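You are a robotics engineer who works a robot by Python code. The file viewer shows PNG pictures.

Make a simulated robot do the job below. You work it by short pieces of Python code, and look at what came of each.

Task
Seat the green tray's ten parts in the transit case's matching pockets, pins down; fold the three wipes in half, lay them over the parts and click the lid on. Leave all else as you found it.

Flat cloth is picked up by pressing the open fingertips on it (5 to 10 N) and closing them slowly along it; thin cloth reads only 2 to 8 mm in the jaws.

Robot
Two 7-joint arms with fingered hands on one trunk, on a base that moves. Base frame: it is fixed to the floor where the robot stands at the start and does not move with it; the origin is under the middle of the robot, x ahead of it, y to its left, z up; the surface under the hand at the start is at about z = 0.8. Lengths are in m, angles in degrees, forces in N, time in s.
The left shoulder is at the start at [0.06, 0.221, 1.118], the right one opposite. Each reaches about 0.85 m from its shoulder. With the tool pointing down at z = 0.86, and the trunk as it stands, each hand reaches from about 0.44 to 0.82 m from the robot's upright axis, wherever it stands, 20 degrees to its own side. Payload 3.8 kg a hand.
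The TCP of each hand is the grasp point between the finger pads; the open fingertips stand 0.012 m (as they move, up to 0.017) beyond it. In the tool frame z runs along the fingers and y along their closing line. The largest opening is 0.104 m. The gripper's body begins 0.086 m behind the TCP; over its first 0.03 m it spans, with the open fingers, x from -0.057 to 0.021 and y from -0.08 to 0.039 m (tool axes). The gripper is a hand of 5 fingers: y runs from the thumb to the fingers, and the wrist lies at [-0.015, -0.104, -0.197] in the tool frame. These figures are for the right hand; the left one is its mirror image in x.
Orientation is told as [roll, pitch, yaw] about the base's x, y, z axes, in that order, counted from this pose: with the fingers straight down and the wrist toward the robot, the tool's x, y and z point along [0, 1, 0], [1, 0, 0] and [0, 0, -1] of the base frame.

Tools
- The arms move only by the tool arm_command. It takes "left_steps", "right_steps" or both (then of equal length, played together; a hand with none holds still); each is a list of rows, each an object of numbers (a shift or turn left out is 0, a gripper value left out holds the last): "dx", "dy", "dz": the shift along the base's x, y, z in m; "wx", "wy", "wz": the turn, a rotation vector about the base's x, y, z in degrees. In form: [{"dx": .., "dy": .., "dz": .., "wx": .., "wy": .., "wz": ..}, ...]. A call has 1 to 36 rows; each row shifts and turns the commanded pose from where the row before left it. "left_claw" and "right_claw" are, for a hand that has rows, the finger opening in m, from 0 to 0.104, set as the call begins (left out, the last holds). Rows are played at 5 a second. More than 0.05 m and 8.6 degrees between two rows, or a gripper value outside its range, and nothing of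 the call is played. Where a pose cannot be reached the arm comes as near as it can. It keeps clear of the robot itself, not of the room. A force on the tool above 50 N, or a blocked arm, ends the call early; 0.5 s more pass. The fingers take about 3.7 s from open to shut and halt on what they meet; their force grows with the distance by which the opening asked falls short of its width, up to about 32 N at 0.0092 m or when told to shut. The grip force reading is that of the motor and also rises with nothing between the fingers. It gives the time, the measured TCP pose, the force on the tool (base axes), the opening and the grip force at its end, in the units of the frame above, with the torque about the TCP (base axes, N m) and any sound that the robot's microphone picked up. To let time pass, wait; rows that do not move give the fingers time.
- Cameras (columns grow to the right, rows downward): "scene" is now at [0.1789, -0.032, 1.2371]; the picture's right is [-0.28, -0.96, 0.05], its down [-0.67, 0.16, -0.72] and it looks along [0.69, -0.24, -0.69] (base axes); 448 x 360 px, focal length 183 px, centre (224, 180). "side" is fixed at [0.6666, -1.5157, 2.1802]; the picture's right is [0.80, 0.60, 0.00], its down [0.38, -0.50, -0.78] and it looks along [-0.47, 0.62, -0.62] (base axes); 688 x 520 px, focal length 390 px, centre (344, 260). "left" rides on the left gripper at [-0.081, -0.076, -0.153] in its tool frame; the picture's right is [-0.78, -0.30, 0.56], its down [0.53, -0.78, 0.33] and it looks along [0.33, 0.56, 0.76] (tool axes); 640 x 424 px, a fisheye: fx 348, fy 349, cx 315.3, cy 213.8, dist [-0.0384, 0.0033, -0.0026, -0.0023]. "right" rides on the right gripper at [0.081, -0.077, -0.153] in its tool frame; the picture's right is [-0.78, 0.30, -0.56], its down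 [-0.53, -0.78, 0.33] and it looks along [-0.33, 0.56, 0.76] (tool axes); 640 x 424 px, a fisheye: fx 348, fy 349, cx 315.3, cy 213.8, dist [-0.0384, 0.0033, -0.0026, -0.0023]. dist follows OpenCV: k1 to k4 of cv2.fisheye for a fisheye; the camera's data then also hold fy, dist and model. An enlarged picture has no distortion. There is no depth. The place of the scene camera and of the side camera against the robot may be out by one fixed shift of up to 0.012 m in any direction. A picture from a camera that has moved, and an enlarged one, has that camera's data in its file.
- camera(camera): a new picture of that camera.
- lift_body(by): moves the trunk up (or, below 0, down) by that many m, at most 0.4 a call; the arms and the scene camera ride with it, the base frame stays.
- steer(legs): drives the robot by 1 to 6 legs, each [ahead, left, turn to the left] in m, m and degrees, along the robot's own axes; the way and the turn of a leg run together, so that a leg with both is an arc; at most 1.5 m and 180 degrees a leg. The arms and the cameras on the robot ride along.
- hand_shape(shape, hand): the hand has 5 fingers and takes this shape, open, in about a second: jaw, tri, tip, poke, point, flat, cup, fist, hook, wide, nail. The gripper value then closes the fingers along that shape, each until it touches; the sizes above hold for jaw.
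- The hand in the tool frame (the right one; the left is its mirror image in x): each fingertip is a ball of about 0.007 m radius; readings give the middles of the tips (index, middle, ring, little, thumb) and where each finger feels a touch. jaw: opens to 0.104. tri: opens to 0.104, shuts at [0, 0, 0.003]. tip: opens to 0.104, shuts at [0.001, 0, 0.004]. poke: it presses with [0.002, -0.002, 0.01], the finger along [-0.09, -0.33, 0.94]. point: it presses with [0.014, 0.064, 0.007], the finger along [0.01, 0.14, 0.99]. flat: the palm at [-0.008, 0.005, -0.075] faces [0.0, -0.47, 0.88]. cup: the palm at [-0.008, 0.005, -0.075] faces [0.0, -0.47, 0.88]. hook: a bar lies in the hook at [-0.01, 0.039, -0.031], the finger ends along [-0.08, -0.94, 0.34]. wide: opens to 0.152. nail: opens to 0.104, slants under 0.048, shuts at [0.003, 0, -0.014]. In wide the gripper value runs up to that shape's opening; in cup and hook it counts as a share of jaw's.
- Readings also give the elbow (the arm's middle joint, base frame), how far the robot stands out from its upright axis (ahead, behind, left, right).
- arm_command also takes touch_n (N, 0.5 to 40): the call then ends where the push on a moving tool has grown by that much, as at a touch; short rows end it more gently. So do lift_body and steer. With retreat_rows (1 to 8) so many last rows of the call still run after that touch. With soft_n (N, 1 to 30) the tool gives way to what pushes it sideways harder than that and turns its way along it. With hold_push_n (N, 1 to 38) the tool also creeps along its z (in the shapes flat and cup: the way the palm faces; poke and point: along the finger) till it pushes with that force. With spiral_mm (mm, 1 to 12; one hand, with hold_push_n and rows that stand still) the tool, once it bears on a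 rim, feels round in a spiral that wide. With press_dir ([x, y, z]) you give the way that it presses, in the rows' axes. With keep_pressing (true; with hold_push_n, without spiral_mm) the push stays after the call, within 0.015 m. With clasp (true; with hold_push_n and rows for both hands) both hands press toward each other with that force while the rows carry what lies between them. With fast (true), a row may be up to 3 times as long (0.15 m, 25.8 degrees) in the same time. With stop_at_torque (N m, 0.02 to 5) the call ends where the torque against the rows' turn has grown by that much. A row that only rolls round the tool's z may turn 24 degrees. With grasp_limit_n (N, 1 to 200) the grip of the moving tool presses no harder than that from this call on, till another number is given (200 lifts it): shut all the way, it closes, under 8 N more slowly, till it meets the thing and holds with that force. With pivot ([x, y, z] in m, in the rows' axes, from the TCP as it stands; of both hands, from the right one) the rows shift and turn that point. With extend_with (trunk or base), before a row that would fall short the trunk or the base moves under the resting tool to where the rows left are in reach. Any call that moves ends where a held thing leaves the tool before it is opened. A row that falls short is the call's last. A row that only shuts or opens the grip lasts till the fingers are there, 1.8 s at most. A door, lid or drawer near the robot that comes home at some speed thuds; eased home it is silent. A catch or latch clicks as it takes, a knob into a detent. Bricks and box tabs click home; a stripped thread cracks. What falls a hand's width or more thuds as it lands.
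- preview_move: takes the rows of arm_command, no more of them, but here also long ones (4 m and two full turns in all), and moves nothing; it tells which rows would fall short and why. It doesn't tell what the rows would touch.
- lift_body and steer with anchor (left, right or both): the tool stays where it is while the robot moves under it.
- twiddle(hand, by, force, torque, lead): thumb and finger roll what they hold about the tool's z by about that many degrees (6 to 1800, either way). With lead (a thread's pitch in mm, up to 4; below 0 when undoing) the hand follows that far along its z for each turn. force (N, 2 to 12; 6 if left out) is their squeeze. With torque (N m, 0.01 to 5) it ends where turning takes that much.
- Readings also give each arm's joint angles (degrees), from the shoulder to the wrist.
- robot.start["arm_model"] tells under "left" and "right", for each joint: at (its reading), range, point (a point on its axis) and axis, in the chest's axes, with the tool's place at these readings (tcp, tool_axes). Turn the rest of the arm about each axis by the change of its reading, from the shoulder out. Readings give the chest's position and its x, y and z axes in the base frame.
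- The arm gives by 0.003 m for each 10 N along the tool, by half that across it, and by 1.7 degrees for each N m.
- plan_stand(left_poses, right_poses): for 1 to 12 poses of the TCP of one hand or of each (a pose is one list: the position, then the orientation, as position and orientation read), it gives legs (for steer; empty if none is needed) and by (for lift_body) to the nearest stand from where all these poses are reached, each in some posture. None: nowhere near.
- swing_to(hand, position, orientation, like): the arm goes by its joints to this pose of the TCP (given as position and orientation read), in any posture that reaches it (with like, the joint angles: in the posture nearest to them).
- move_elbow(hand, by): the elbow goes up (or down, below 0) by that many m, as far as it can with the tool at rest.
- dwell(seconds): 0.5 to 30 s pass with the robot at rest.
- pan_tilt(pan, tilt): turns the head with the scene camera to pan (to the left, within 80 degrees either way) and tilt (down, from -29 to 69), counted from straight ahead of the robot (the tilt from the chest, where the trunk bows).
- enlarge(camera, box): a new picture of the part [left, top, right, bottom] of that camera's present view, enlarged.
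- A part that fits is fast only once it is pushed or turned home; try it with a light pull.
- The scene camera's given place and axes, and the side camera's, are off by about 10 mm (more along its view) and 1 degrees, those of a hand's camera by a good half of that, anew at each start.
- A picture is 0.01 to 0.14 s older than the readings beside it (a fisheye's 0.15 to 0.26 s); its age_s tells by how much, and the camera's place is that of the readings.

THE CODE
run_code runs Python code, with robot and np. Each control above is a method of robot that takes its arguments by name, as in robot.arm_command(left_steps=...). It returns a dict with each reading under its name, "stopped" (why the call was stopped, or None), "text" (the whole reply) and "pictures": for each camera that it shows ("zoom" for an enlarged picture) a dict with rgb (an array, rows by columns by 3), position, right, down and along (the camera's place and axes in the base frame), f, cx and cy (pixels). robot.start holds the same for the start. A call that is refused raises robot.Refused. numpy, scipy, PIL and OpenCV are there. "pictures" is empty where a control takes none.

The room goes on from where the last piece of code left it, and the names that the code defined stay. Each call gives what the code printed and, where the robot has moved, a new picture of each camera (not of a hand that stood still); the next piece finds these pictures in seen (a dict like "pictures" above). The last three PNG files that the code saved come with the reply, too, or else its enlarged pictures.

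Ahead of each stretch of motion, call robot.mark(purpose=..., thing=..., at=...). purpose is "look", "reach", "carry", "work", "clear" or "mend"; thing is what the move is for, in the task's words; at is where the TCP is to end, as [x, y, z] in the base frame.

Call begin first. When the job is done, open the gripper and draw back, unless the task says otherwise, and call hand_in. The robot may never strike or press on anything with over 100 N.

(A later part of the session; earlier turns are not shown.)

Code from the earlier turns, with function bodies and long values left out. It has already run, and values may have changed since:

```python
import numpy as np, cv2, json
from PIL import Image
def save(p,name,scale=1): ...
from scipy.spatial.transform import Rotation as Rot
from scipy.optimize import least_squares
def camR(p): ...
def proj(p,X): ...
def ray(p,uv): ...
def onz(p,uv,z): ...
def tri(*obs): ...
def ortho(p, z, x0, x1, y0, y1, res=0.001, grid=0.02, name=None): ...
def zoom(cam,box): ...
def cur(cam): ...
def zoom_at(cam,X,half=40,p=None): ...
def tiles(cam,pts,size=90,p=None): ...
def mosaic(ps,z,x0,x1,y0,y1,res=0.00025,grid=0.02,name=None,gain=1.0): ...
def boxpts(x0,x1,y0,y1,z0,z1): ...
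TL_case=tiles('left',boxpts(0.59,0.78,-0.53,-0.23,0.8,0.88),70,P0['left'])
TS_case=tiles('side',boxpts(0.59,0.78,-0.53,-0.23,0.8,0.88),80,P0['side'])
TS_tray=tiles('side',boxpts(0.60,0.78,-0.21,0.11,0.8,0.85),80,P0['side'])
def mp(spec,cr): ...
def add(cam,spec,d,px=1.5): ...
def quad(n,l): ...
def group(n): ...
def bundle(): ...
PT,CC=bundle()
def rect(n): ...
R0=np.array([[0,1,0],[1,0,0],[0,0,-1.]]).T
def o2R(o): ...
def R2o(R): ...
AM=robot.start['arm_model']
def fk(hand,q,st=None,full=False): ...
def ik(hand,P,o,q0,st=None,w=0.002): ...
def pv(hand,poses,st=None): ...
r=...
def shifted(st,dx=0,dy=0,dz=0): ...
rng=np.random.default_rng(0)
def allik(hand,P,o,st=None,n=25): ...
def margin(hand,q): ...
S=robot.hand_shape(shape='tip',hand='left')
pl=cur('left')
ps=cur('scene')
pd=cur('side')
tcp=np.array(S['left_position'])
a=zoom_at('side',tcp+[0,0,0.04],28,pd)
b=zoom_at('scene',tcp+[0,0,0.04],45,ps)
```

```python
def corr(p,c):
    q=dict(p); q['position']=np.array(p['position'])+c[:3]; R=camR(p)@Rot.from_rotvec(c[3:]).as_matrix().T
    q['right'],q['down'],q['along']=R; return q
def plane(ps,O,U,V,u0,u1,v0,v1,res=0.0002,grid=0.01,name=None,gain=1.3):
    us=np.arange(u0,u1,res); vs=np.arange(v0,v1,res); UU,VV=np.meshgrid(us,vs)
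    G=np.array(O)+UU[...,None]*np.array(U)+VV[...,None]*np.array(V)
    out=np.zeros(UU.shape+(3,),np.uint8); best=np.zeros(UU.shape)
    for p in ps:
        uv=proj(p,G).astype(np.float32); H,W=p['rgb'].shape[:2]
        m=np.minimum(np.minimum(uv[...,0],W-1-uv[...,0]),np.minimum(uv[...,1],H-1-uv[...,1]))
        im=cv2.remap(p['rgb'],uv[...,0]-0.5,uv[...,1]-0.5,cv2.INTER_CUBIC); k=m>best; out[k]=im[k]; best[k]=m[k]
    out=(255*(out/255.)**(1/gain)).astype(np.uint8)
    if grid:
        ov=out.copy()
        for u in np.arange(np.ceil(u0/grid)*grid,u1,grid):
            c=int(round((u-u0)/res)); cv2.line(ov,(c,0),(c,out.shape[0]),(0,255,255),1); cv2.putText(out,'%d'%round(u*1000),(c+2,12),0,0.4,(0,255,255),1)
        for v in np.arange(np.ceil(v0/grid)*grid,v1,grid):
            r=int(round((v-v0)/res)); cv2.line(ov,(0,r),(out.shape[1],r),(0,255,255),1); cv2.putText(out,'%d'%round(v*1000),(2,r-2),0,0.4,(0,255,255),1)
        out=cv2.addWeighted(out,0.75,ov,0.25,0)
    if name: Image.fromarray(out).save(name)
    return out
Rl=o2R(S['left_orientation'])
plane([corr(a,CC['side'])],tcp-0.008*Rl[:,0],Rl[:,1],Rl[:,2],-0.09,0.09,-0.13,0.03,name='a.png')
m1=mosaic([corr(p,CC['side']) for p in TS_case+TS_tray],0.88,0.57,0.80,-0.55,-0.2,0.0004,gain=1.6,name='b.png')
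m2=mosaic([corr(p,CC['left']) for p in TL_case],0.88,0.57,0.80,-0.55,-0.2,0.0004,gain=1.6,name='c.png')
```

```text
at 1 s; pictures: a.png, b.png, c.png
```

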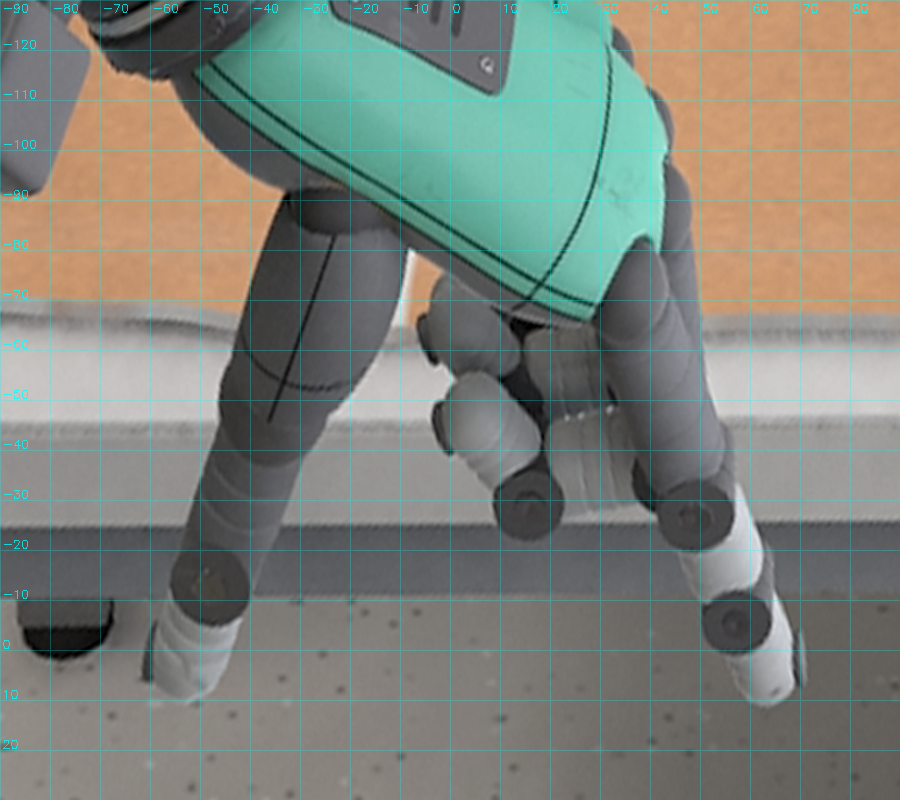

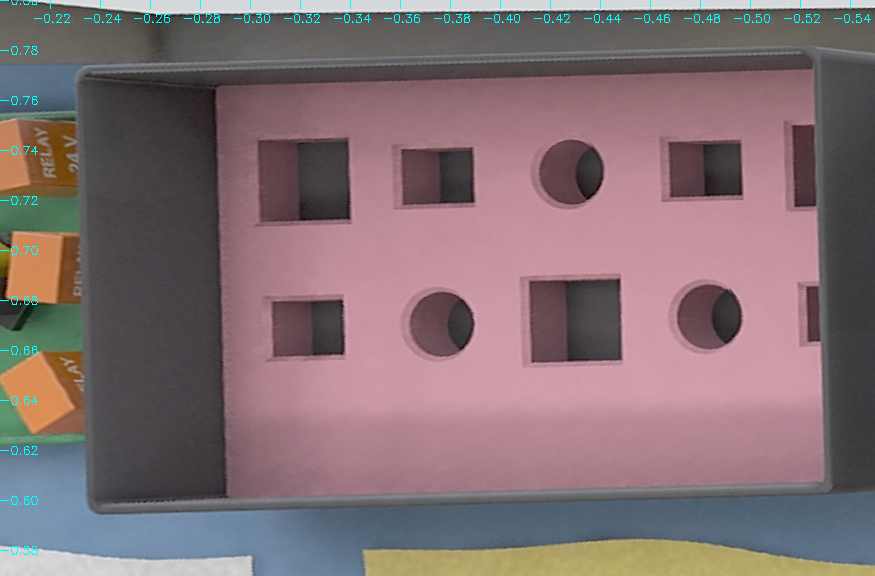

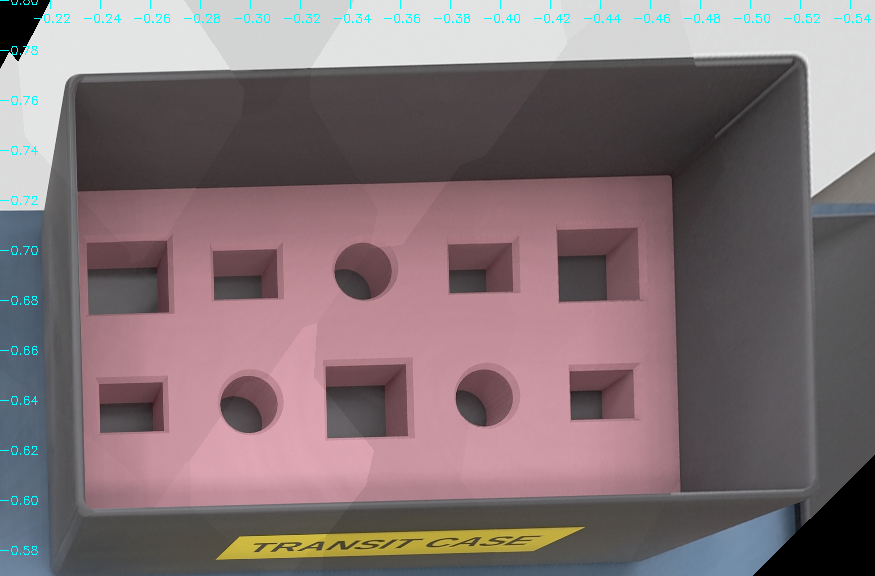

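```python
CA=1.37  # case yaw
cu=np.array([np.cos(np.radians(CA)),np.sin(np.radians(CA)),0]); cv=np.array([-cu[1],cu[0],0])
F3=np.array([0.6721,-0.3792,0.8215])
POCK={}
for i in range(5):
    POCK['F%d'%(i+1)]=F3+cv*0.05597*(2-i); POCK['B%d'%(i+1)]=F3+cv*0.05597*(2-i)+cu*0.0617
print(POCK)
CASEC=F3+cu*0.0163; CASEC[2]=0.877   # rim centre
HIN=(0.0860,0.1458)
def hand_spheres(w,hand='left'):
    w=w*1000; t=w/2+7
    M=np.array([-14,27,-72.]); T=np.array([-1,t,4.]); d=np.linalg.norm(T-M); sag=np.sqrt(max(41**2-(d/2)**2,4)); n=np.array([0,T[2]-M[2],-(T[1]-M[1])]); n/=np.linalg.norm(n)
    Pp=(M+T)/2+n*sag
    ch=[([M,Pp,T],[9,7.5,7]),([(5,29,-72),(8,38.5,-33.5),(9,10,-28.5),(9,-3.5,-43)],[9,7.5,7.5,7]),([(24,27,-75),(25,36,-38),(25,6,-34),(25,-8,-50)],[9,7.5,7.5,7]),
        ([(46,20,-80),(44,28,-44),(39,4,-40),(36,-8,-55)],[10,7.5,7.5,7]),([(-8,-28,-88),(-4,-(28+t)/2-6,-48),(0,-t,2.5)],[14,12,7]),([(15,-30,-105),(15,-104,-197)],[35,42]),([(-81,-77,-153),(-90,-90,-170)],[22,22])]
    C=[];Rr=[]
    for pts,rs in ch:
        for i in range(len(pts)-1):
            for s in np.linspace(0,1,6): C.append(np.array(pts[i])*(1-s)+np.array(pts[i+1])*s); Rr.append(rs[i]*(1-s)+rs[i+1]*s)
    C=np.array(C)/1000
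    if hand=='right': C[:,0]*=-1
    return C,np.array(Rr)/1000
def sdbox(P,c,h,yaw):
    q=(P-c)@Rot.from_euler('z',yaw,degrees=True).as_matrix(); d=np.abs(q)-h
    return np.linalg.norm(np.maximum(d,0),axis=1)+np.minimum(d.max(1),0)
def walls():
    c=CASEC.copy(); c[2]=0.836
    return {'back':(c+cu*(HIN[0]+.002),[.002,.15,.041],CA),'front':(c-cu*(HIN[0]+.002),[.002,.15,.041],CA),'lw':(c+cv*(HIN[1]+.002),[.09,.002,.041],CA),'rw':(c-cv*(HIN[1]+.002),[.09,.002,.041],CA)}
PARTS={n:dict(p=rect(n)[0],a=rect(n)[3]) for n in ['Ra','Rb','Rc','Rd','Ta','Tb','Tc']}
for n in ('c1','c2','c3'): PARTS[n]=dict(p=PT[n].copy(),a=0.)
HALF={'R':[.0137,.0103,.022],'T':[.018,.016,.022],'c':[.0115,.0115,.022]}
def clear(P,o,w,skip=(),hand='left',parts=None):
    C,r=hand_spheres(w,hand); W=np.array(P)+C@o2R(o).T; out={}
    for k,(c,h,y) in walls().items(): out[k]=(sdbox(W,c,np.array(h),y)-r).min()
    for k,v in (parts or PARTS).items():
        if k not in skip: out[k]=(sdbox(W,v['p']-[0,0,.022],np.array(HALF[k[0]]),v['a'])-r).min()
    return [(k,round(v*1000,1)) for k,v in sorted(out.items(),key=lambda kv:kv[1])[:3]]
plan=[('c2','F2',0,0,20,.0245),('c3','B3',-20,-70,20,.0245),('Ra','B4',-37.3,-88.6,20,.0274),('Tb','B1',20.5,1.4,20,.031),('Tc','B5',-29.9,1.4,0,.031),('Rd','F1',-58.4,1.4,20,.0206),('Rc','F5',-96,1.4,15,.0206),('Rb','B2',10.9,-88.6,20,.0274),('Ta','F3',0.5,-88.6,20,.0358),('c1','F4',0,0,10,.0245)]
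for sy in (-0.36,-0.42):
  st=shifted(S,0.0,sy); q=np.array([62,41,-47,83,42,-68,30.]); gone=[]
  for n,pk,y0,y1,ro,w in plan:
    P=PARTS[n]['p'].copy(); P[2]=0.837; gone.append(n)
    qa,e,a=ik('left',P,[ro,0,y0],q,st); P2=POCK[pk].copy(); P2[2]=0.839
    qb,e2,a2=ik('left',P2,[ro,0,y1],q,st)
    print(n,pk,np.round(qa),round(e),'|',np.round(qb),round(e2), (clear(P,[ro,0,y0],w+.012,gone),clear(P2,[ro,0,y1],w+.005,gone)[:2]) if sy==-0.42 else '')
```

```text
{'F1': array([ 0.6694, -0.2673,  0.8215]), 'B1': array([ 0.7311, -0.2658,  0.8215]), 'F2': array([ 0.6708, -0.3232,  0.8215]), 'B2': array([ 0.7324, -0.3218,  0.8215]), 'F3': array([ 0.6721, -0.3792,  0.8215]), 'B3': array([ 0.7338, -0.3777,  0.8215]), 'F4': array([ 0.6734, -0.4352,  0.8215]), 'B4': array([ 0.7351, -0.4337,  0.8215]), 'F5': array([ 0.6748, -0.4911,  0.8215]), 'B5': array([ 0.7365, -0.4896,  0.8215])}
c2 F2 [ 62.  50. -51.  87.  33. -70.  24.] 0 | [ 76.   4. -66.  60.  19. -84.  43.] 0 
c3 B3 [ 69.  38. -53.  68.  42. -59.  -1.] 0 | [ 81.  -4. -46.  28.  59. -54. -58.] 0 
Ra B4 [ 60.  51. -49.  87.  56. -56. -15.] 0 | [ 90. -12. -83.  11. 112. -46. -87.] 9 
Tb B1 [ 76.  29. -57.  55.  23. -76.  36.] 0 | [ 82.   1. -64.  40.  22. -71.  34.] 0 
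Tc B5 [ 67.  33. -43.  63.  63. -64. -16.] 0 | [ 89. -22. -90.  14.  53. -44.  53.] 15 
Rd F1 [ 62.  42. -50.  87.  63. -58. -33.] 0 | [ 74.  13. -64.  68.  20. -85.  41.] 0 
Rc F5 [  82.   13.  -31.   23.   72.  -83. -104.] 0 | [ 90. -22. -90.  27.  42. -65.  56.] 8 
Rb B2 [ 81.  10. -62.  41.  22. -72.  36.] 0 | [ 88.  -3. -53.  11.  87. -61. -95.] 1 
Ta F3 [ 62.  53. -49.  79.  38. -64.  16.] 0 | [ 72.   8. -48.  54.  68. -65. -67.] 0 
c1 F4 [ 71.  40. -46.  51.  48. -58.   1.] 0 | [ 81. -13. -65.  39.  21. -74.  48.] 0 
c2 F2 [ 61.  55. -49.  82.  38. -65.  18.] 0 | [ 74.  14. -64.  69.  20. -84.  40.] 0 ([('Tb', np.float64(10.3)), ('c3', np.float64(34.1)), ('Ra', np.float64(42.1))], [('front', np.float64(26.8)), ('back', np.float64(56.4))])
c3 B3 [ 69.  41. -50.  64.  48. -56. -10.] 0 | [ 77.   6. -47.  40.  62. -57. -59.] 0 ([('Tb', np.float64(11.2)), ('Ra', np.float64(14.0)), ('Tc', np.float64(37.5))], [('back', np.float64(12.0)), ('front', np.float64(56.8))])
Ra B4 [ 58.  55. -45.  83.  63. -54. -26.] 0 | [ 90.  -6. -80.  11. 112. -53. -91.] 4 ([('Tc', np.float64(13.7)), ('Tb', np.float64(47.4)), ('Rd', np.float64(56.5))], [('back', np.float64(14.4)), ('rw', np.float64(43.4))])
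Tb B1 [ 76.  33. -55.  51.  26. -70.  30.] 0 | [ 79.  11. -62.  49.  23. -72.  32.] 0 ([('c1', np.float64(55.7)), ('Tc', np.float64(58.0)), ('Ta', np.float64(66.0))], [('back', np.float64(-6.8)), ('lw', np.float64(9.4))])
Tc B5 [ 67.  36. -38.  58.  66. -65. -25.] 0 | [ 88. -20. -65.  11.  35. -50.  41.] 5 ([('Rb', np.float64(5.0)), ('Rc', np.float64(16.7)), ('Rd', np.float64(43.0))], [('back', np.float64(-6.8)), ('rw', np.float64(17.5))])
Rd F1 [ 58.  47. -44.  85.  69. -58. -42.] 0 | [ 72.  22. -61.  75.  21. -83.  38.] 0 ([('lw', np.float64(4.5)), ('Rc', np.float64(20.2)), ('front', np.float64(27.6))], [('lw', np.float64(9.4)), ('front', np.float64(28.2))])
Rc F5 [  88.   17.  -51.   11.   93.  -82. -114.] 1 | [ 83. -19. -66.  29.  20. -74.  46.] 0 ([('lw', np.float64(8.9)), ('Rb', np.float64(19.9)), ('back', np.float64(47.4))], [('rw', np.float64(5.0)), ('front', np.float64(28.5))])
Rb B2 [ 79.  18. -60.  45.  24. -70.  32.] 0 | [  87.    2.  -35.   11.   72.  -67. -100.] 0 ([('lw', np.float64(27.8)), ('back', np.float64(33.0)), ('front', np.float64(94.1))], [('back', np.float64(14.4)), ('lw', np.float64(46.5))])
Ta F3 [ 62.  56. -47.  72.  43. -59.   8.] 0 | [ 69.  15. -46.  59.  71. -67. -70.] 0 ([('c1', np.float64(7.8)), ('front', np.float64(160.8)), ('lw', np.float64(161.0))], [('front', np.float64(31.4)), ('back', np.float64(70.7))])
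c1 F4 [ 75.  39. -43.  37.  52. -54. -13.] 0 | [ 76.  -0. -63.  56.  22. -78.  46.] 0 ([('lw', np.float64(192.3)), ('front', np.float64(193.7)), ('back', np.float64(232.2))], [('front', np.float64(27.5)), ('back', np.float64(56.3))])
at 1 s; pictures: none, as the robot has not moved
```

```python
zb=zoom('side',[355,235,475,400]); zc=corr(zb,CC['side'])
save(zb,'a.png',1.8)
plane([zc],[0,-0.14,0],[1,0,0],[0,0,-1],-0.4,0.45,-1.1,0.0,res=0.0012,grid=0.1,name='b.png',gain=1.6)
plane([zc],[0,0.14,0],[1,0,0],[0,0,-1],-0.4,0.45,-1.1,0.0,res=0.0012,grid=0.1,name='c.png',gain=1.6);
```

```text
at 1 s; pictures: a.png, b.png, c.png
```

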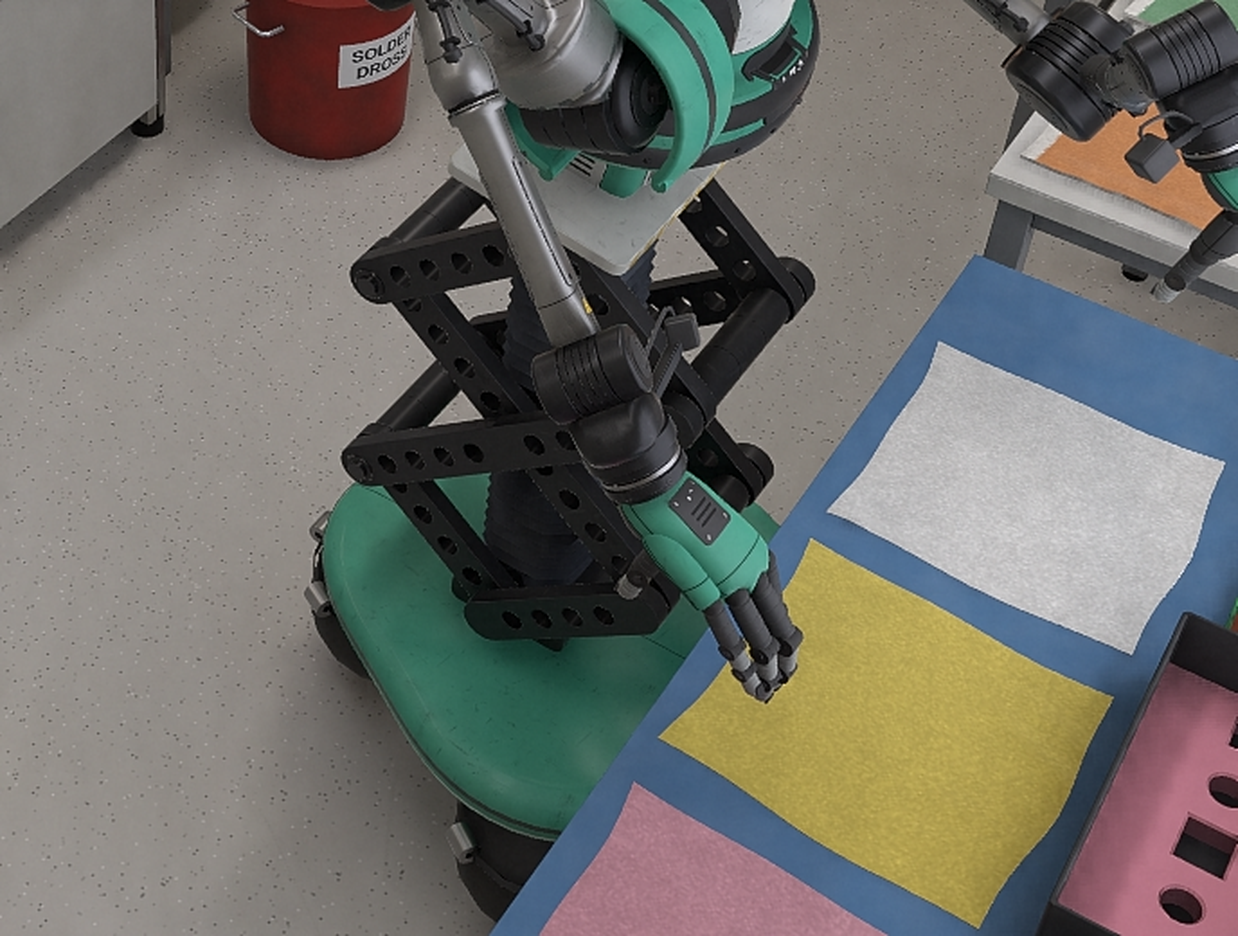

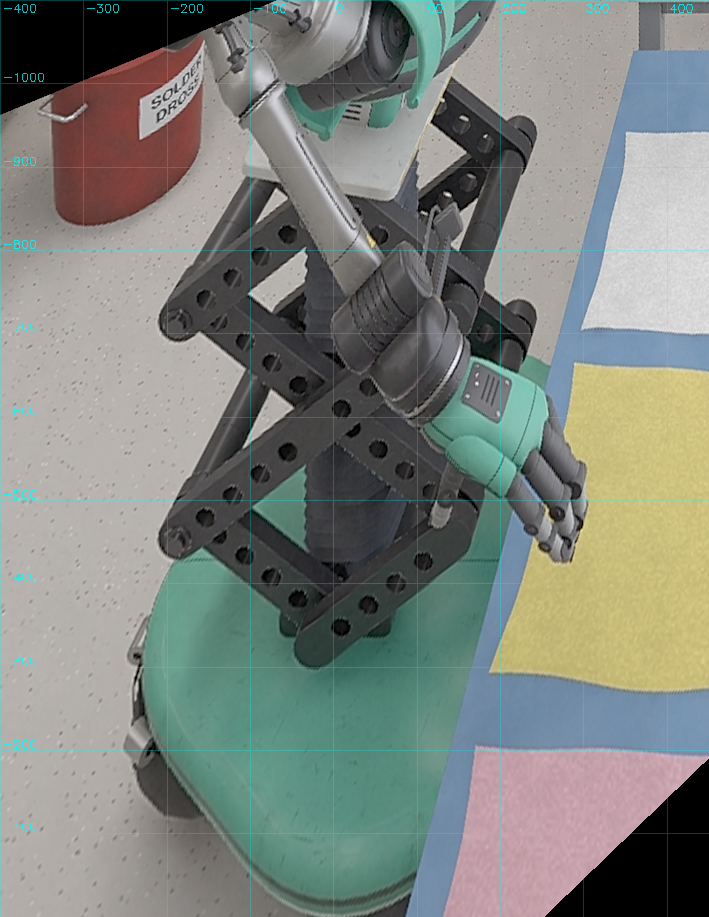

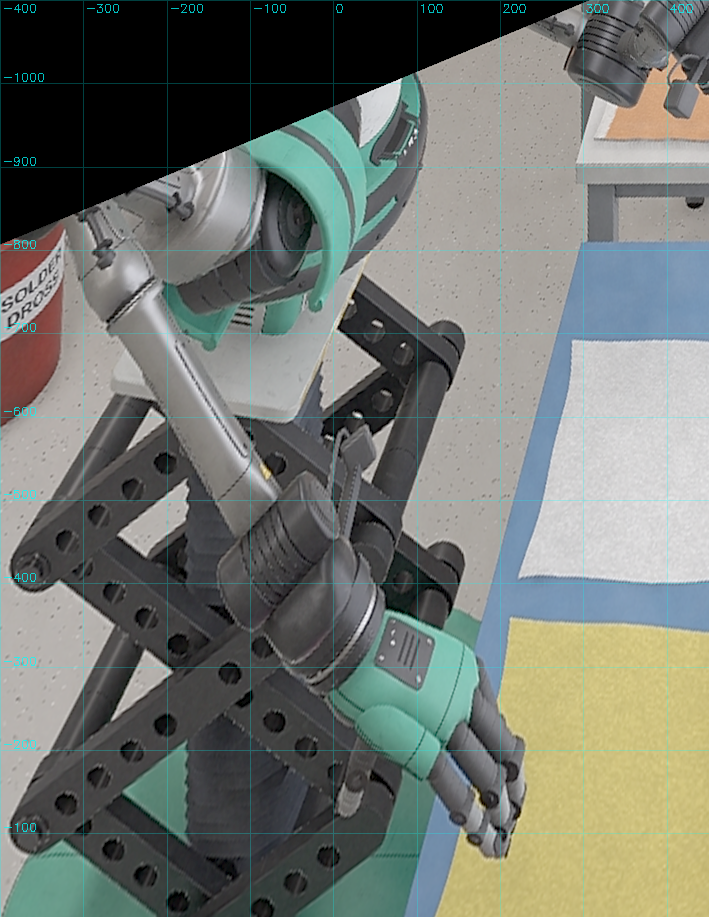

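```python
robot.mark(purpose='reach',thing="the green tray's parts",at=[0.544,-0.092,1.042])
S=robot.steer(legs=[[0.0,-0.22,0],[0.052,-0.18,0]],anchor='left'); print(S['text'])
```

```text
time: 10.2
left_position: [0.5436, -0.0929, 1.042]
left_orientation: [0.1, -0.4, -0.5]
left_wrist_force: [-0.1, -0.2, -0.1]
left_ft_torque: [0.03, -0.01, 0.01]
left_finger_gap: 0.1039
left_grip_force: 0.1
left_shape: tip
left_fingertips: [[-0.0003, 0.0583, 0.0022], [0.0093, -0.0025, -0.0471], [0.0248, -0.0075, -0.0555], [0.0363, -0.0078, -0.0623], [0.0008, -0.06, 0.0016]]
left_joint angles: [49.6, 44.6, -1.7, 120.0, 49.4, -111.8, 23.2]
left_elbow: [0.2672, 0.027, 0.977]
right_position: [0.3761, -0.8979, 0.9329]
right_orientation: [-0.3, -0.1, 0.0]
right_wrist_force: [0.1, 0.1, -0.1]
right_ft_torque: [-0.01, 0.02, -0.01]
right_finger_gap: 0.1036
right_grip_force: 0.0
right_shape: jaw
right_fingertips: [[0.0059, 0.0571, 0.0034], [-0.0105, 0.0589, 0.0043], [-0.0283, 0.0594, 0.0002], [-0.0431, 0.0568, -0.019], [0.0006, -0.0587, 0.0015]]
right_joint angles: [30.3, 146.7, -59.8, 126.2, -3.2, 16.8, 117.6]
right_elbow: [0.0429, -0.801, 1.3399]
trunk travel left (down, up): [-0.199, 0.257]
robot x, y, heading: [0.0506, -0.3979, -0.3]
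stands out: [0.56, 0.36, 0.5, 0.56]
chest position: [0.0709, -0.3979, 1.1254]
chest axes: [[0.9849, -0.0035, -0.1729], [0.0035, 1.0, 0.0], [0.1729, -0.0007, 0.9849]]
head pan, tilt: [-16.7, 34.0]
at 10 s; pictures: scene, right, side
```

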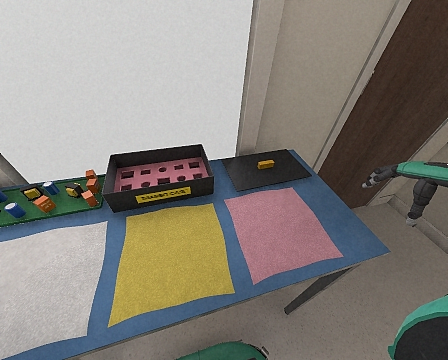

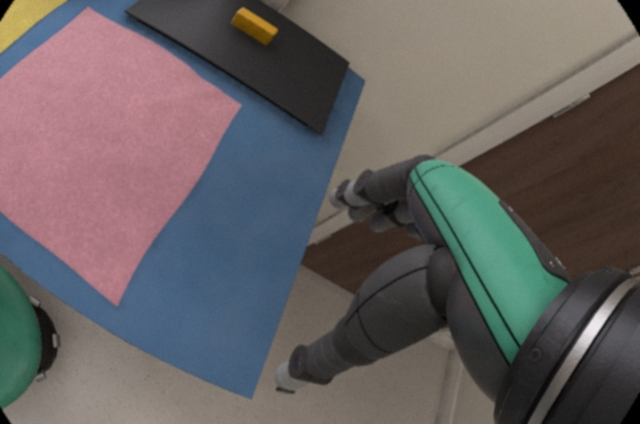

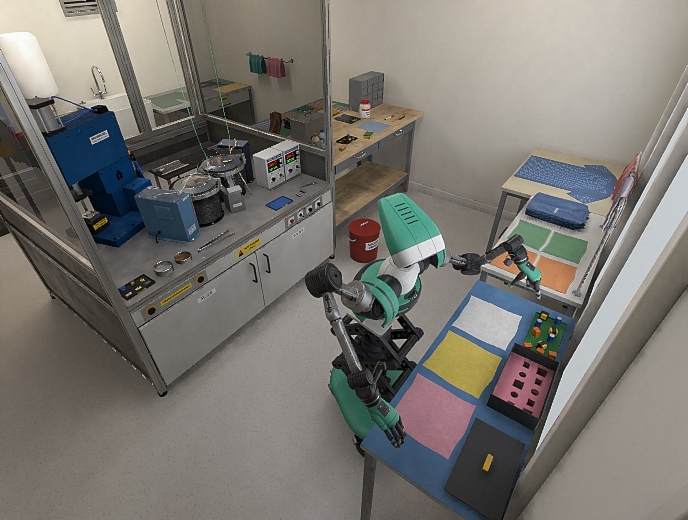

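```python
from scipy.spatial.transform import Slerp
from scipy.ndimage import gaussian_filter1d
KEYS=('dx','dy','dz','wx','wy','wz')
def pose(hand,st=None):
    st=st or S; return np.array(st[hand+'_position'],float),o2R(st[hand+'_orientation'])
def dense(p0,R0_,wps,blend=0.025,vmax=0.04,wmax=7.5):
    # polyline through waypoints, corners rounded; returns dense positions, rotations, cost-length
    Ps=[np.array(p0)]+[np.array(w[0],float) for w in wps]; Rs=[R0_]
    for w in wps: Rs.append(Rs[-1] if w[1] is None else (o2R(w[1]) if np.ndim(w[1])==1 else w[1]))
    L=[max(np.linalg.norm(Ps[i+1]-Ps[i]),np.degrees(Rot.from_matrix(Rs[i+1]@Rs[i].T).magnitude())*vmax/wmax*0.5,1e-5) for i in range(len(wps))]
    s=np.r_[0,np.cumsum(L)]; N=600; t=np.linspace(0,s[-1],N); u=np.interp(t,s,np.arange(len(s)))
    def sm(A):
        if blend<=0 or len(wps)==1: return A
        sg=blend/2.5/(s[-1]/N); k=min(int(4*sg)+1,N-1)
        B=np.concatenate([2*A[0]-A[k:0:-1],A,2*A[-1]-A[-2:-k-2:-1]]); return gaussian_filter1d(B,sg,axis=0,mode='nearest')[k:k+N]
    P=sm(np.array([np.interp(u,np.arange(len(s)),np.array(Ps)[:,k]) for k in range(3)]).T)
    Q=Slerp(np.arange(len(s)),Rot.from_matrix(Rs))(u).as_quat()
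    for i in range(1,N):
        if Q[i]@Q[i-1]<0: Q[i]*=-1
    Q=sm(Q); P[0]=Ps[0]; P[-1]=Ps[-1]; R=Rot.from_quat(Q)
    dc=np.maximum(np.linalg.norm(np.diff(P,axis=0),axis=1)/vmax,np.degrees((R[1:]*R[:-1].inv()).magnitude())/wmax)+1e-9
    return P,R,np.r_[0,np.cumsum(dc)]
def profile(n,ramp=2):
    v=np.array([min(1,(i+.7)/(ramp+.5),(n-i-.3)/(ramp+.5)) for i in range(n)]); return np.r_[0,np.cumsum(v)]/v.sum(),v.sum()
def nrows(c,ramp=2):
    n=1
    while profile(n,ramp)[1]<c: n+=1
    return n
def sample(D,n,ramp=2):
    P,R,c=D; f=profile(n,ramp)[0]*c[-1]
    Pn=np.array([np.interp(f,c,P[:,k]) for k in range(3)]).T; Rn=Slerp(c,R)(np.clip(f,0,c[-1])); return Pn,Rn
def torows(Pn,Rn):
    d=np.diff(Pn,axis=0); w=np.degrees((Rn[1:]*Rn[:-1].inv()).as_rotvec())
    return [dict(zip(KEYS,map(float,np.r_[a,b]))) for a,b in zip(d,w)]
def mkrows(hand,wps,n=None,**k):
    D=dense(*pose(hand),wps,**k); n=max(n or 1,nrows(D[2][-1])); Pn,Rn=sample(D,n); return torows(Pn,Rn),Pn,Rn
def brief(h=None):
    for hh in ([h] if h else ['left','right']):
        print(hh,'t',S['time'],S[hh+'_position'],S[hh+'_orientation'],'F',S[hh+'_wrist_force'],'gap',S[hh+'_finger_gap'],'grip',S[hh+'_grip_force'],'q',np.round(S[hh+'_joint angles']).astype(int).tolist())
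    if S['stopped']: print('STOPPED',S['stopped'])
    std=('time','left_','right_','trunk travel','robot x','stands out','chest ','head pan')
    for l in S['text'].split('\n'):
        if not l.startswith(std) or 'touch' in l: print('  ',l)
def go(hand,wps,claw=None,n=None,still=0,blend=0.025,vmax=0.04,wmax=7.5,check=True,**kw):
    global S
    rows,Pn,Rn=mkrows(hand,wps,n=n,blend=blend,vmax=vmax,wmax=wmax); rows+=[{'dx':0.0}]*still
    if check:
        t=robot.preview_move(**{hand+'_steps':rows})['text']
        if 'would fall short' in t: print(t); raise RuntimeError('short')
    a={hand+'_steps':rows}
    if claw is not None: a[hand+'_claw']=claw
    S=robot.arm_command(**a,**kw); brief(hand); return S
robot.mark(purpose='look',thing="the green tray and the transit case",at=[0.544,-0.093,1.042])
S=robot.pan_tilt(pan=8,tilt=33)
P=PARTS['c2']['p']
robot.mark(purpose='reach',thing="capacitor in the green tray",at=[P[0],P[1],0.837])
go('left',[([P[0],P[1],0.93],[0,0,0]),([P[0],P[1],0.868],None)],claw=0.042,n=12)
print(S['left_fingertips'])
```

```text
left t 14.3 [0.6413, -0.0011, 0.8685] [-0.1, 0.0, -0.1] F [-0.1, 0.0, 0.2] gap 0.0412 grip 0.0 q [37, 48, -8, 93, 46, -76, 8]
   left joints allow a turn about the tool's z of: [90.0, -140.0]
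[[0.0, 0.0283, 0.0035], [0.0095, -0.0042, -0.0464], [0.0248, -0.0075, -0.0555], [0.0363, -0.0078, -0.0623], [-0.0006, -0.0299, 0.0029]]
at 14 s; pictures: scene, left, side
```

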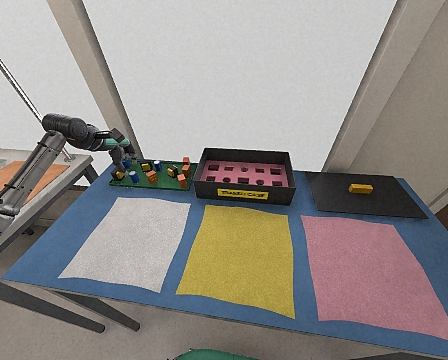

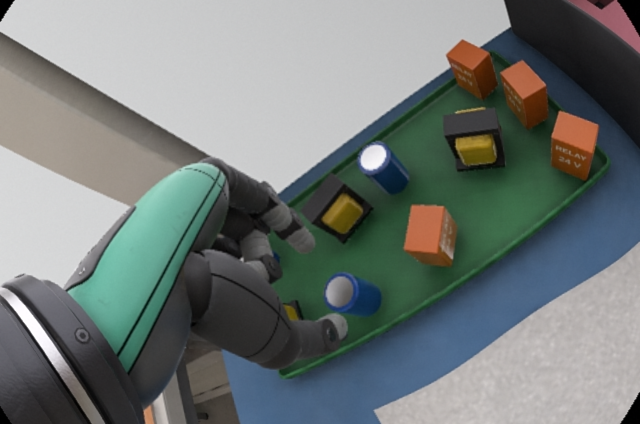

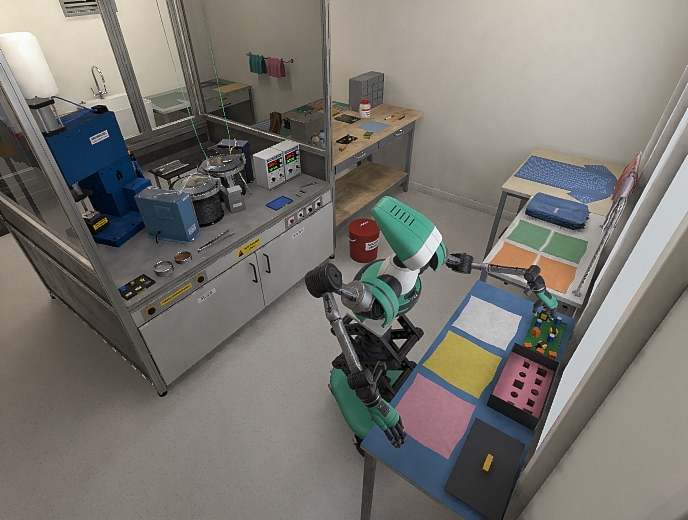

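```python
def tipsW(hand,st=None):
    st=st or S; p,R=pose(hand,st); return p+np.array(st[hand+'_fingertips'])@R.T
pl=cur('left'); ps=cur('scene'); pd=cur('side')
tcp=pose('left')[0]
H1=dict(S=S,pl=pl,ps=ps)
H1['TL']=tiles('left',boxpts(0.60,0.76,-0.19,0.02,0.84,0.84),130,pl)
H1['zl']=zoom('left',[265,215,395,345])
H1['zd']=zoom_at('side',tcp-[0,0,0.01],20,pd)
H1['zs']=zoom_at('scene',tcp+[0.02,-0.06,-0.02],36,ps)
mosaic(H1['TL'],0.841,0.58,0.78,-0.22,0.06,0.0003,name='a.png')
def mark_pts(p,X,col=(0,255,255),r=None,im=None,sc=1):
    im=cv2.resize(p['rgb'],None,fx=sc,fy=sc,interpolation=cv2.INTER_CUBIC) if im is None else im
    for x in np.atleast_2d(X):
        u,v=proj(p,x)*sc-0.5
        rr=2 if r is None else r*p['f']*sc/((x-np.array(p['position']))@np.array(p['along']))
        cv2.circle(im,(int(u*16),int(v*16)),int(rr*16),col,1,cv2.LINE_AA,4)
    return im
T=tipsW('left')[[0,4]]
i1=mark_pts(H1['zl'],T,r=0.007); i1=mark_pts(H1['zl'],PT['c2'],im=i1,col=(255,0,0))
i2=mark_pts(corr(H1['zd'],CC['side']),T,r=0.007)
Image.fromarray(np.hstack([i1,np.pad(i2,((0,120),(0,0),(0,0)))])).save('b.png')
i3=mark_pts(H1['zs'],T,r=0.007,sc=2.5); i3=mark_pts(H1['zs'],[PT[k] for k in ('c2','c3','Ra0','Ra1','Ra2','Ra3')],im=i3,sc=2.5,col=(255,0,0)); Image.fromarray(i3).save('c.png')
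```

```text
at 14 s; pictures: a.png, b.png, c.png
```

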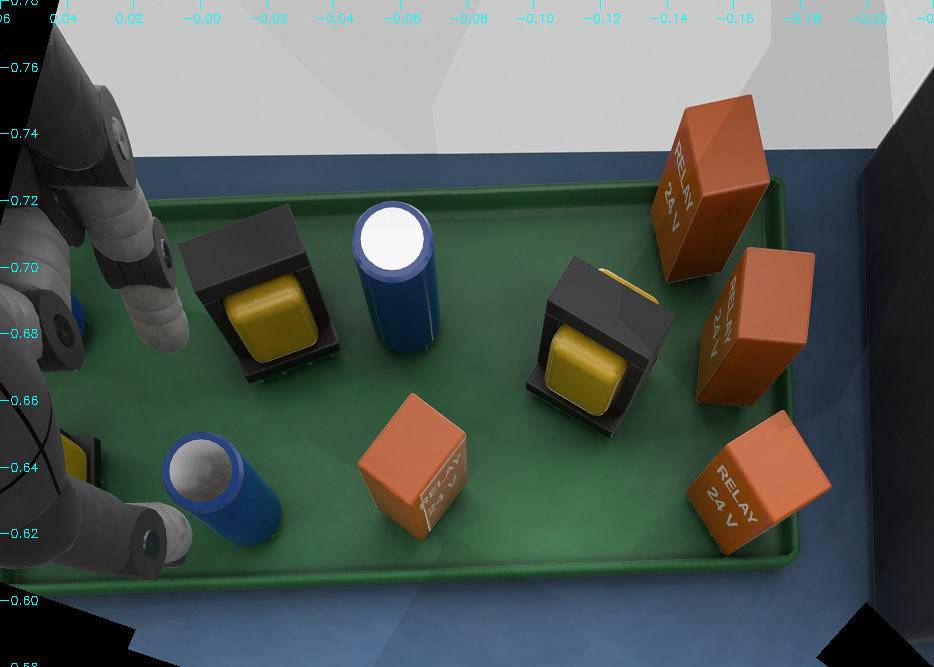

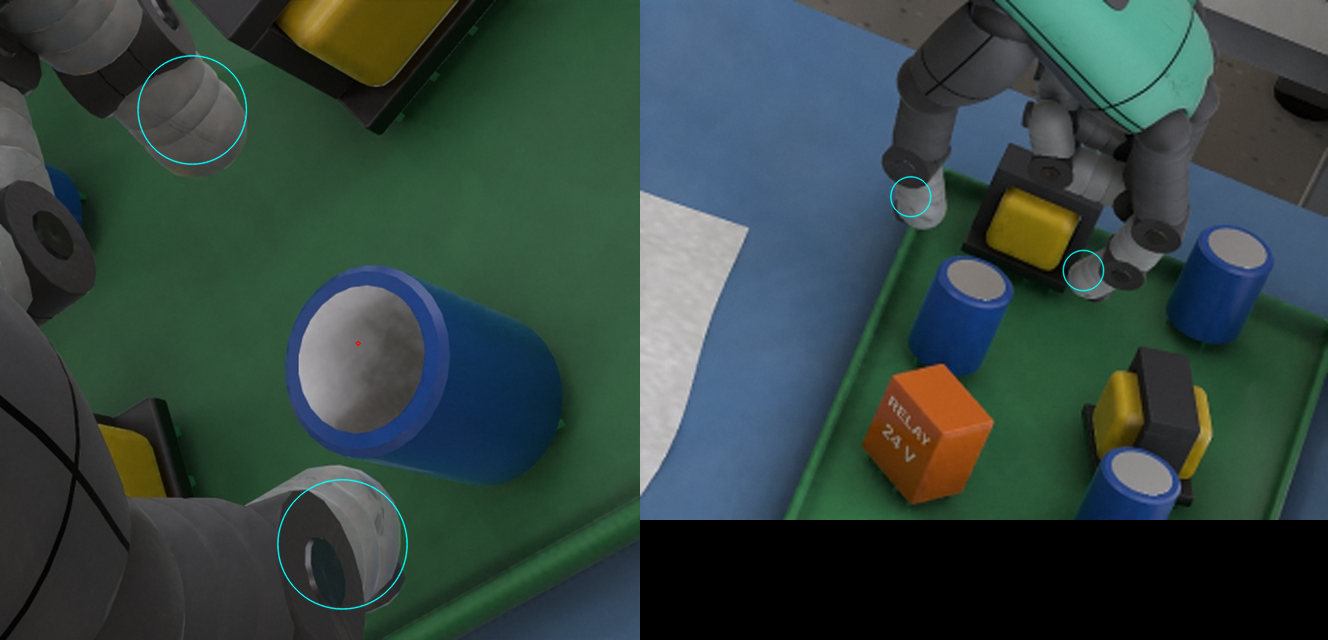

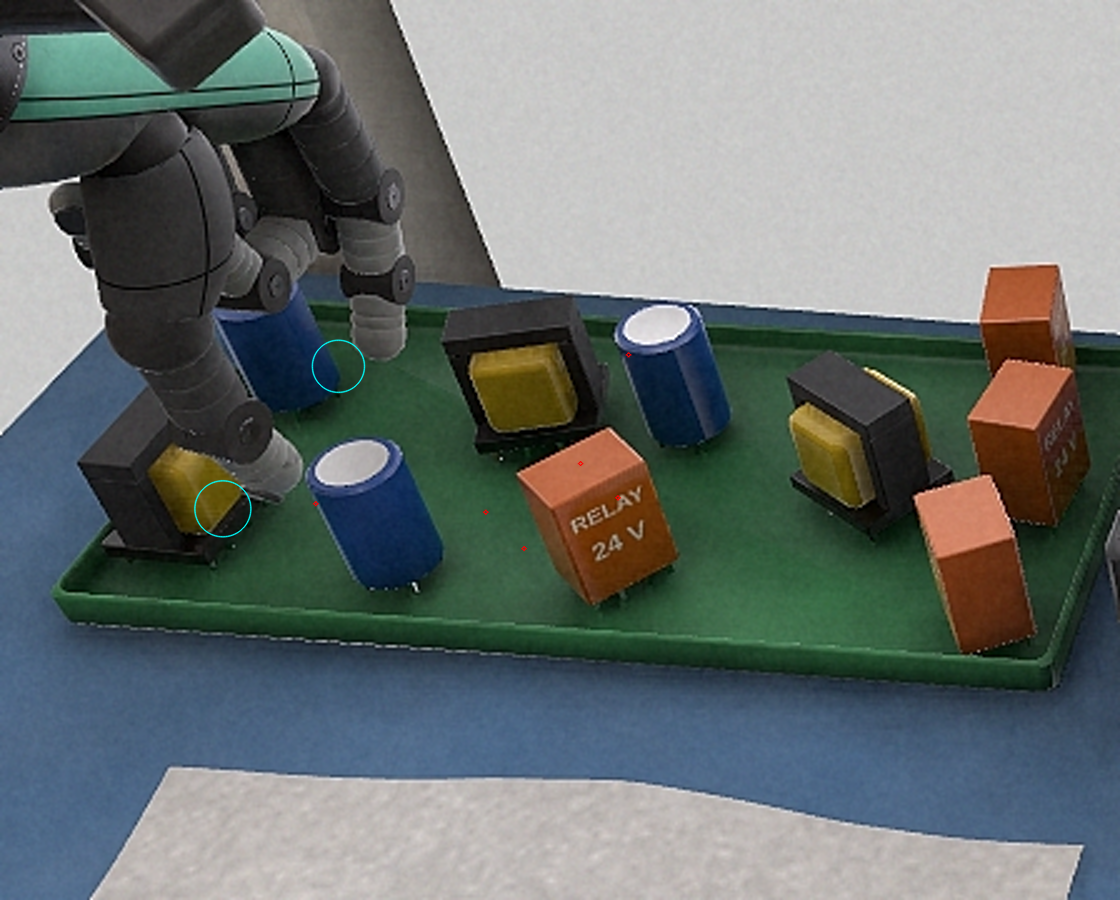

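```python
def pnp(p,obs,sp=0.01,sr=1.0,px=0.0003,verbose=True):
    # obs: list of (map point, measured ray direction in base by told camera)
    X=np.array([o[0] for o in obs]); D=np.array([o[1]/np.linalg.norm(o[1]) for o in obs]); c0=np.array(p['position'])
    L=np.linalg.norm(X-c0,axis=1)[:,None]
    def f(c):
        v=X-c0-c[:3]; v/=np.linalg.norm(v,axis=1)[:,None]
        return np.r_[((v-Rot.from_rotvec(c[3:]).apply(D))*L/px).ravel(),c[:3]/sp,c[3:]/np.radians(sr)]
    s=least_squares(f,np.zeros(6),loss='soft_l1',x_scale=0.001)
    if verbose: print('pnp',np.round(s.x[:3]*1000,1),np.round(np.degrees(s.x[3:]),2),'rms mm',round(np.sqrt((f(s.x)[:-6]**2).sum()/len(X))*px*1000,2))
    return s.x
spec=(0.841,.78,.06,.0003)
d={'c2':(200,470),'c3':(392,239),**quad('Ra',[(412,393),(466,434),(413,507),(357,465)]),**quad('Rb',[(685,108),(751,94),(769,182),(701,196)]),**quad('Rc',[(747,247),(815,253),(806,343),(737,337)]),**quad('Rd',[(783,410),(831,487),(773,523),(725,445)]),**quad('Tb',[(179,245),(289,204),(307,253),(196,294)]),**quad('Tc',[(574,256),(675,315),(649,359),(548,301)])}
cl=pnp(pl,[(PT[k],mp(spec,v)-pl['position']) for k,v in d.items()])
d={'c2':(352,462),'c3':(658,324),**quad('Ra',[(610,428),(643,462),(552,505),(516,470)]),**quad('Rb',[(989,266),(1058,264),(1055,316),(981,319)]),**quad('Rc',[(1005,360),(1075,364),(1041,424),(969,419)]),**quad('Rd',[(990,475),(1008,532),(932,550),(913,494)]),'w0':(168,767),'w1':(1083,845),**quad('Tc',[(829,351),(903,397),(862,425),(786,379)])}
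cs=pnp(ps,[(PT[k],ray(H1['zs'],np.array(v)/2.5)) for k,v in d.items()])
zl=corr(H1['zl'],cl); zs=corr(H1['zs'],cs); zd=corr(H1['zd'],CC['side'])
for nm,a,b,c,t in (('index',(192,123),(378,335),(450,280),T[0]),('thumb',(338,528),(275,472),(282,207),T[1])):
    X,r=tri((zl,a),(zs,np.array(b)/2.5),(zd,c)); print(nm,X,r,'minus told',np.round((X-t)*1000,1))
```

```text
pnp [ 0.9 -1.8  1. ] [ 0.22 -0.2   0.06] rms mm 0.23
pnp [-13.2 -14.9  -2.8] [ 0.38 -0.43  1.44] rms mm 0.97
index [0.6728 0.0015 0.8605] [0.0005 0.0003 0.0006] minus told [ 3.3  2.6 -4.5]
thumb [0.6162 0.0007 0.8598] [0.0007 0.0013 0.0011] minus told [ 4.8  2.3 -5.8]
at 14 s; pictures: none, as the robot has not moved
```

```python
E=np.array([0.004,0.0024,-0.0051])
for k in PT: PT[k]=PT[k]-E
for k in PARTS: PARTS[k]['p']=PARTS[k]['p']-E
for k in POCK: POCK[k]=POCK[k]-E
CASEC=CASEC-E; CSIDE=CC['side'].copy(); CSIDE[:3]-=E
def walls():
    c=CASEC.copy(); c[2]-=0.041
    return {'back':(c+cu*(HIN[0]+.002),[.002,.15,.041],CA),'front':(c-cu*(HIN[0]+.002),[.002,.15,.041],CA),'lw':(c+cv*(HIN[1]+.002),[.09,.002,.041],CA),'rw':(c-cv*(HIN[1]+.002),[.09,.002,.041],CA)}
Rt=pose('left')[1]
HC={'left':np.r_[Rt.T@(cl[:3]-E),Rt.T@cl[3:]],'right':np.zeros(6)}
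CSC=cs.copy(); CSC[:3]-=E
def fix(cam,p):
    if cam=='side': return corr(p,CSIDE)
    if cam=='scene': return corr(p,CSC)
    R=pose(cam)[1]; return corr(p,np.r_[R@HC[cam][:3],R@HC[cam][3:]])
ZT=0.8459; ZF=0.8266
P=PARTS['c2']['p']
robot.mark(purpose='reach',thing="capacitor in the green tray",at=[P[0],P[1],0.8425])
go('left',[([P[0],P[1],0.858],[0,0,0]),([P[0],P[1],0.8425],None)],blend=0.008,vmax=0.012)
robot.mark(purpose='work',thing="pinch the capacitor",at=[P[0],P[1],0.8425])
S=robot.arm_command(left_steps=[{'dx':0}]*5,left_claw=0.0,grasp_limit_n=12); print(S['text'])
z=fix('left',zoom('left',[265,215,395,345]))
Image.fromarray(mark_pts(z,P,im=mark_pts(z,tipsW('left')[[0,4]],r=0.007),col=(255,0,0))).save('a.png')
```

```text
left t 15.6 [0.6366, -0.0036, 0.8424] [-0.1, -0.1, -0.1] F [-0.1, 0.0, 0.0] gap 0.0412 grip 0.3 q [33, 48, -8, 94, 45, -73, 8]
   left joints allow a turn about the tool's z of: [90.0, -90.0]
time: 17.9
left_position: [0.6365, -0.0036, 0.8423]
left_orientation: [-0.1, -0.1, -0.1]
left_wrist_force: [-0.1, -0.1, 0.1]
left_mean force: [-0.12, -0.12, 0.12]
left_ft_torque: [0.02, -0.02, 0.01]
left_finger_gap: 0.0207
left_grip_force: 12.1
left_shape: tip
left_fingertips: [[0.0006, 0.0173, 0.0036], [0.0091, -0.0027, -0.0581], [0.0251, -0.0057, -0.0655], [0.0375, -0.0057, -0.0704], [-0.0003, -0.0168, 0.0032]]
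left_touch: [[0.0011, 0.0135, 0.0049], -, -, -, [0.0008, -0.0121, 0.0025]]
left_joint angles: [33.0, 47.6, -7.5, 93.6, 45.2, -73.0, 8.2]
left_elbow: [0.2169, 0.0361, 0.9469]
right_position: [0.3761, -0.8979, 0.9329]
right_orientation: [-0.3, -0.1, 0.0]
right_wrist_force: [0.2, -0.2, 0.0]
right_mean force: [0.12, -0.02, 0.03]
right_ft_torque: [0.02, 0.04, 0.02]
right_finger_gap: 0.1036
right_grip_force: 0.0
right_shape: jaw
right_fingertips: [[0.0059, 0.0571, 0.0034], [-0.0105, 0.0589, 0.0043], [-0.0283, 0.0594, 0.0002], [-0.0431, 0.0568, -0.019], [0.0006, -0.0587, 0.0015]]
right_joint angles: [30.3, 146.6, -59.8, 126.2, -3.3, 16.8, 117.6]
right_elbow: [0.0429, -0.801, 1.3399]
left joints allow a turn about the tool's z of: [90.0, -90.0]
trunk travel left (down, up): [-0.199, 0.257]
robot x, y, heading: [0.0506, -0.3979, -0.3]
stands out: [0.63, 0.36, 0.51, 0.56]
chest position: [0.0708, -0.3978, 1.1256]
chest axes: [[0.985, -0.0035, -0.1726], [0.0035, 1.0, 0.0], [0.1726, -0.0006, 0.985]]
head pan, tilt: [8.0, 33.1]
at 18 s; pictures: scene, left, side, a.png
```

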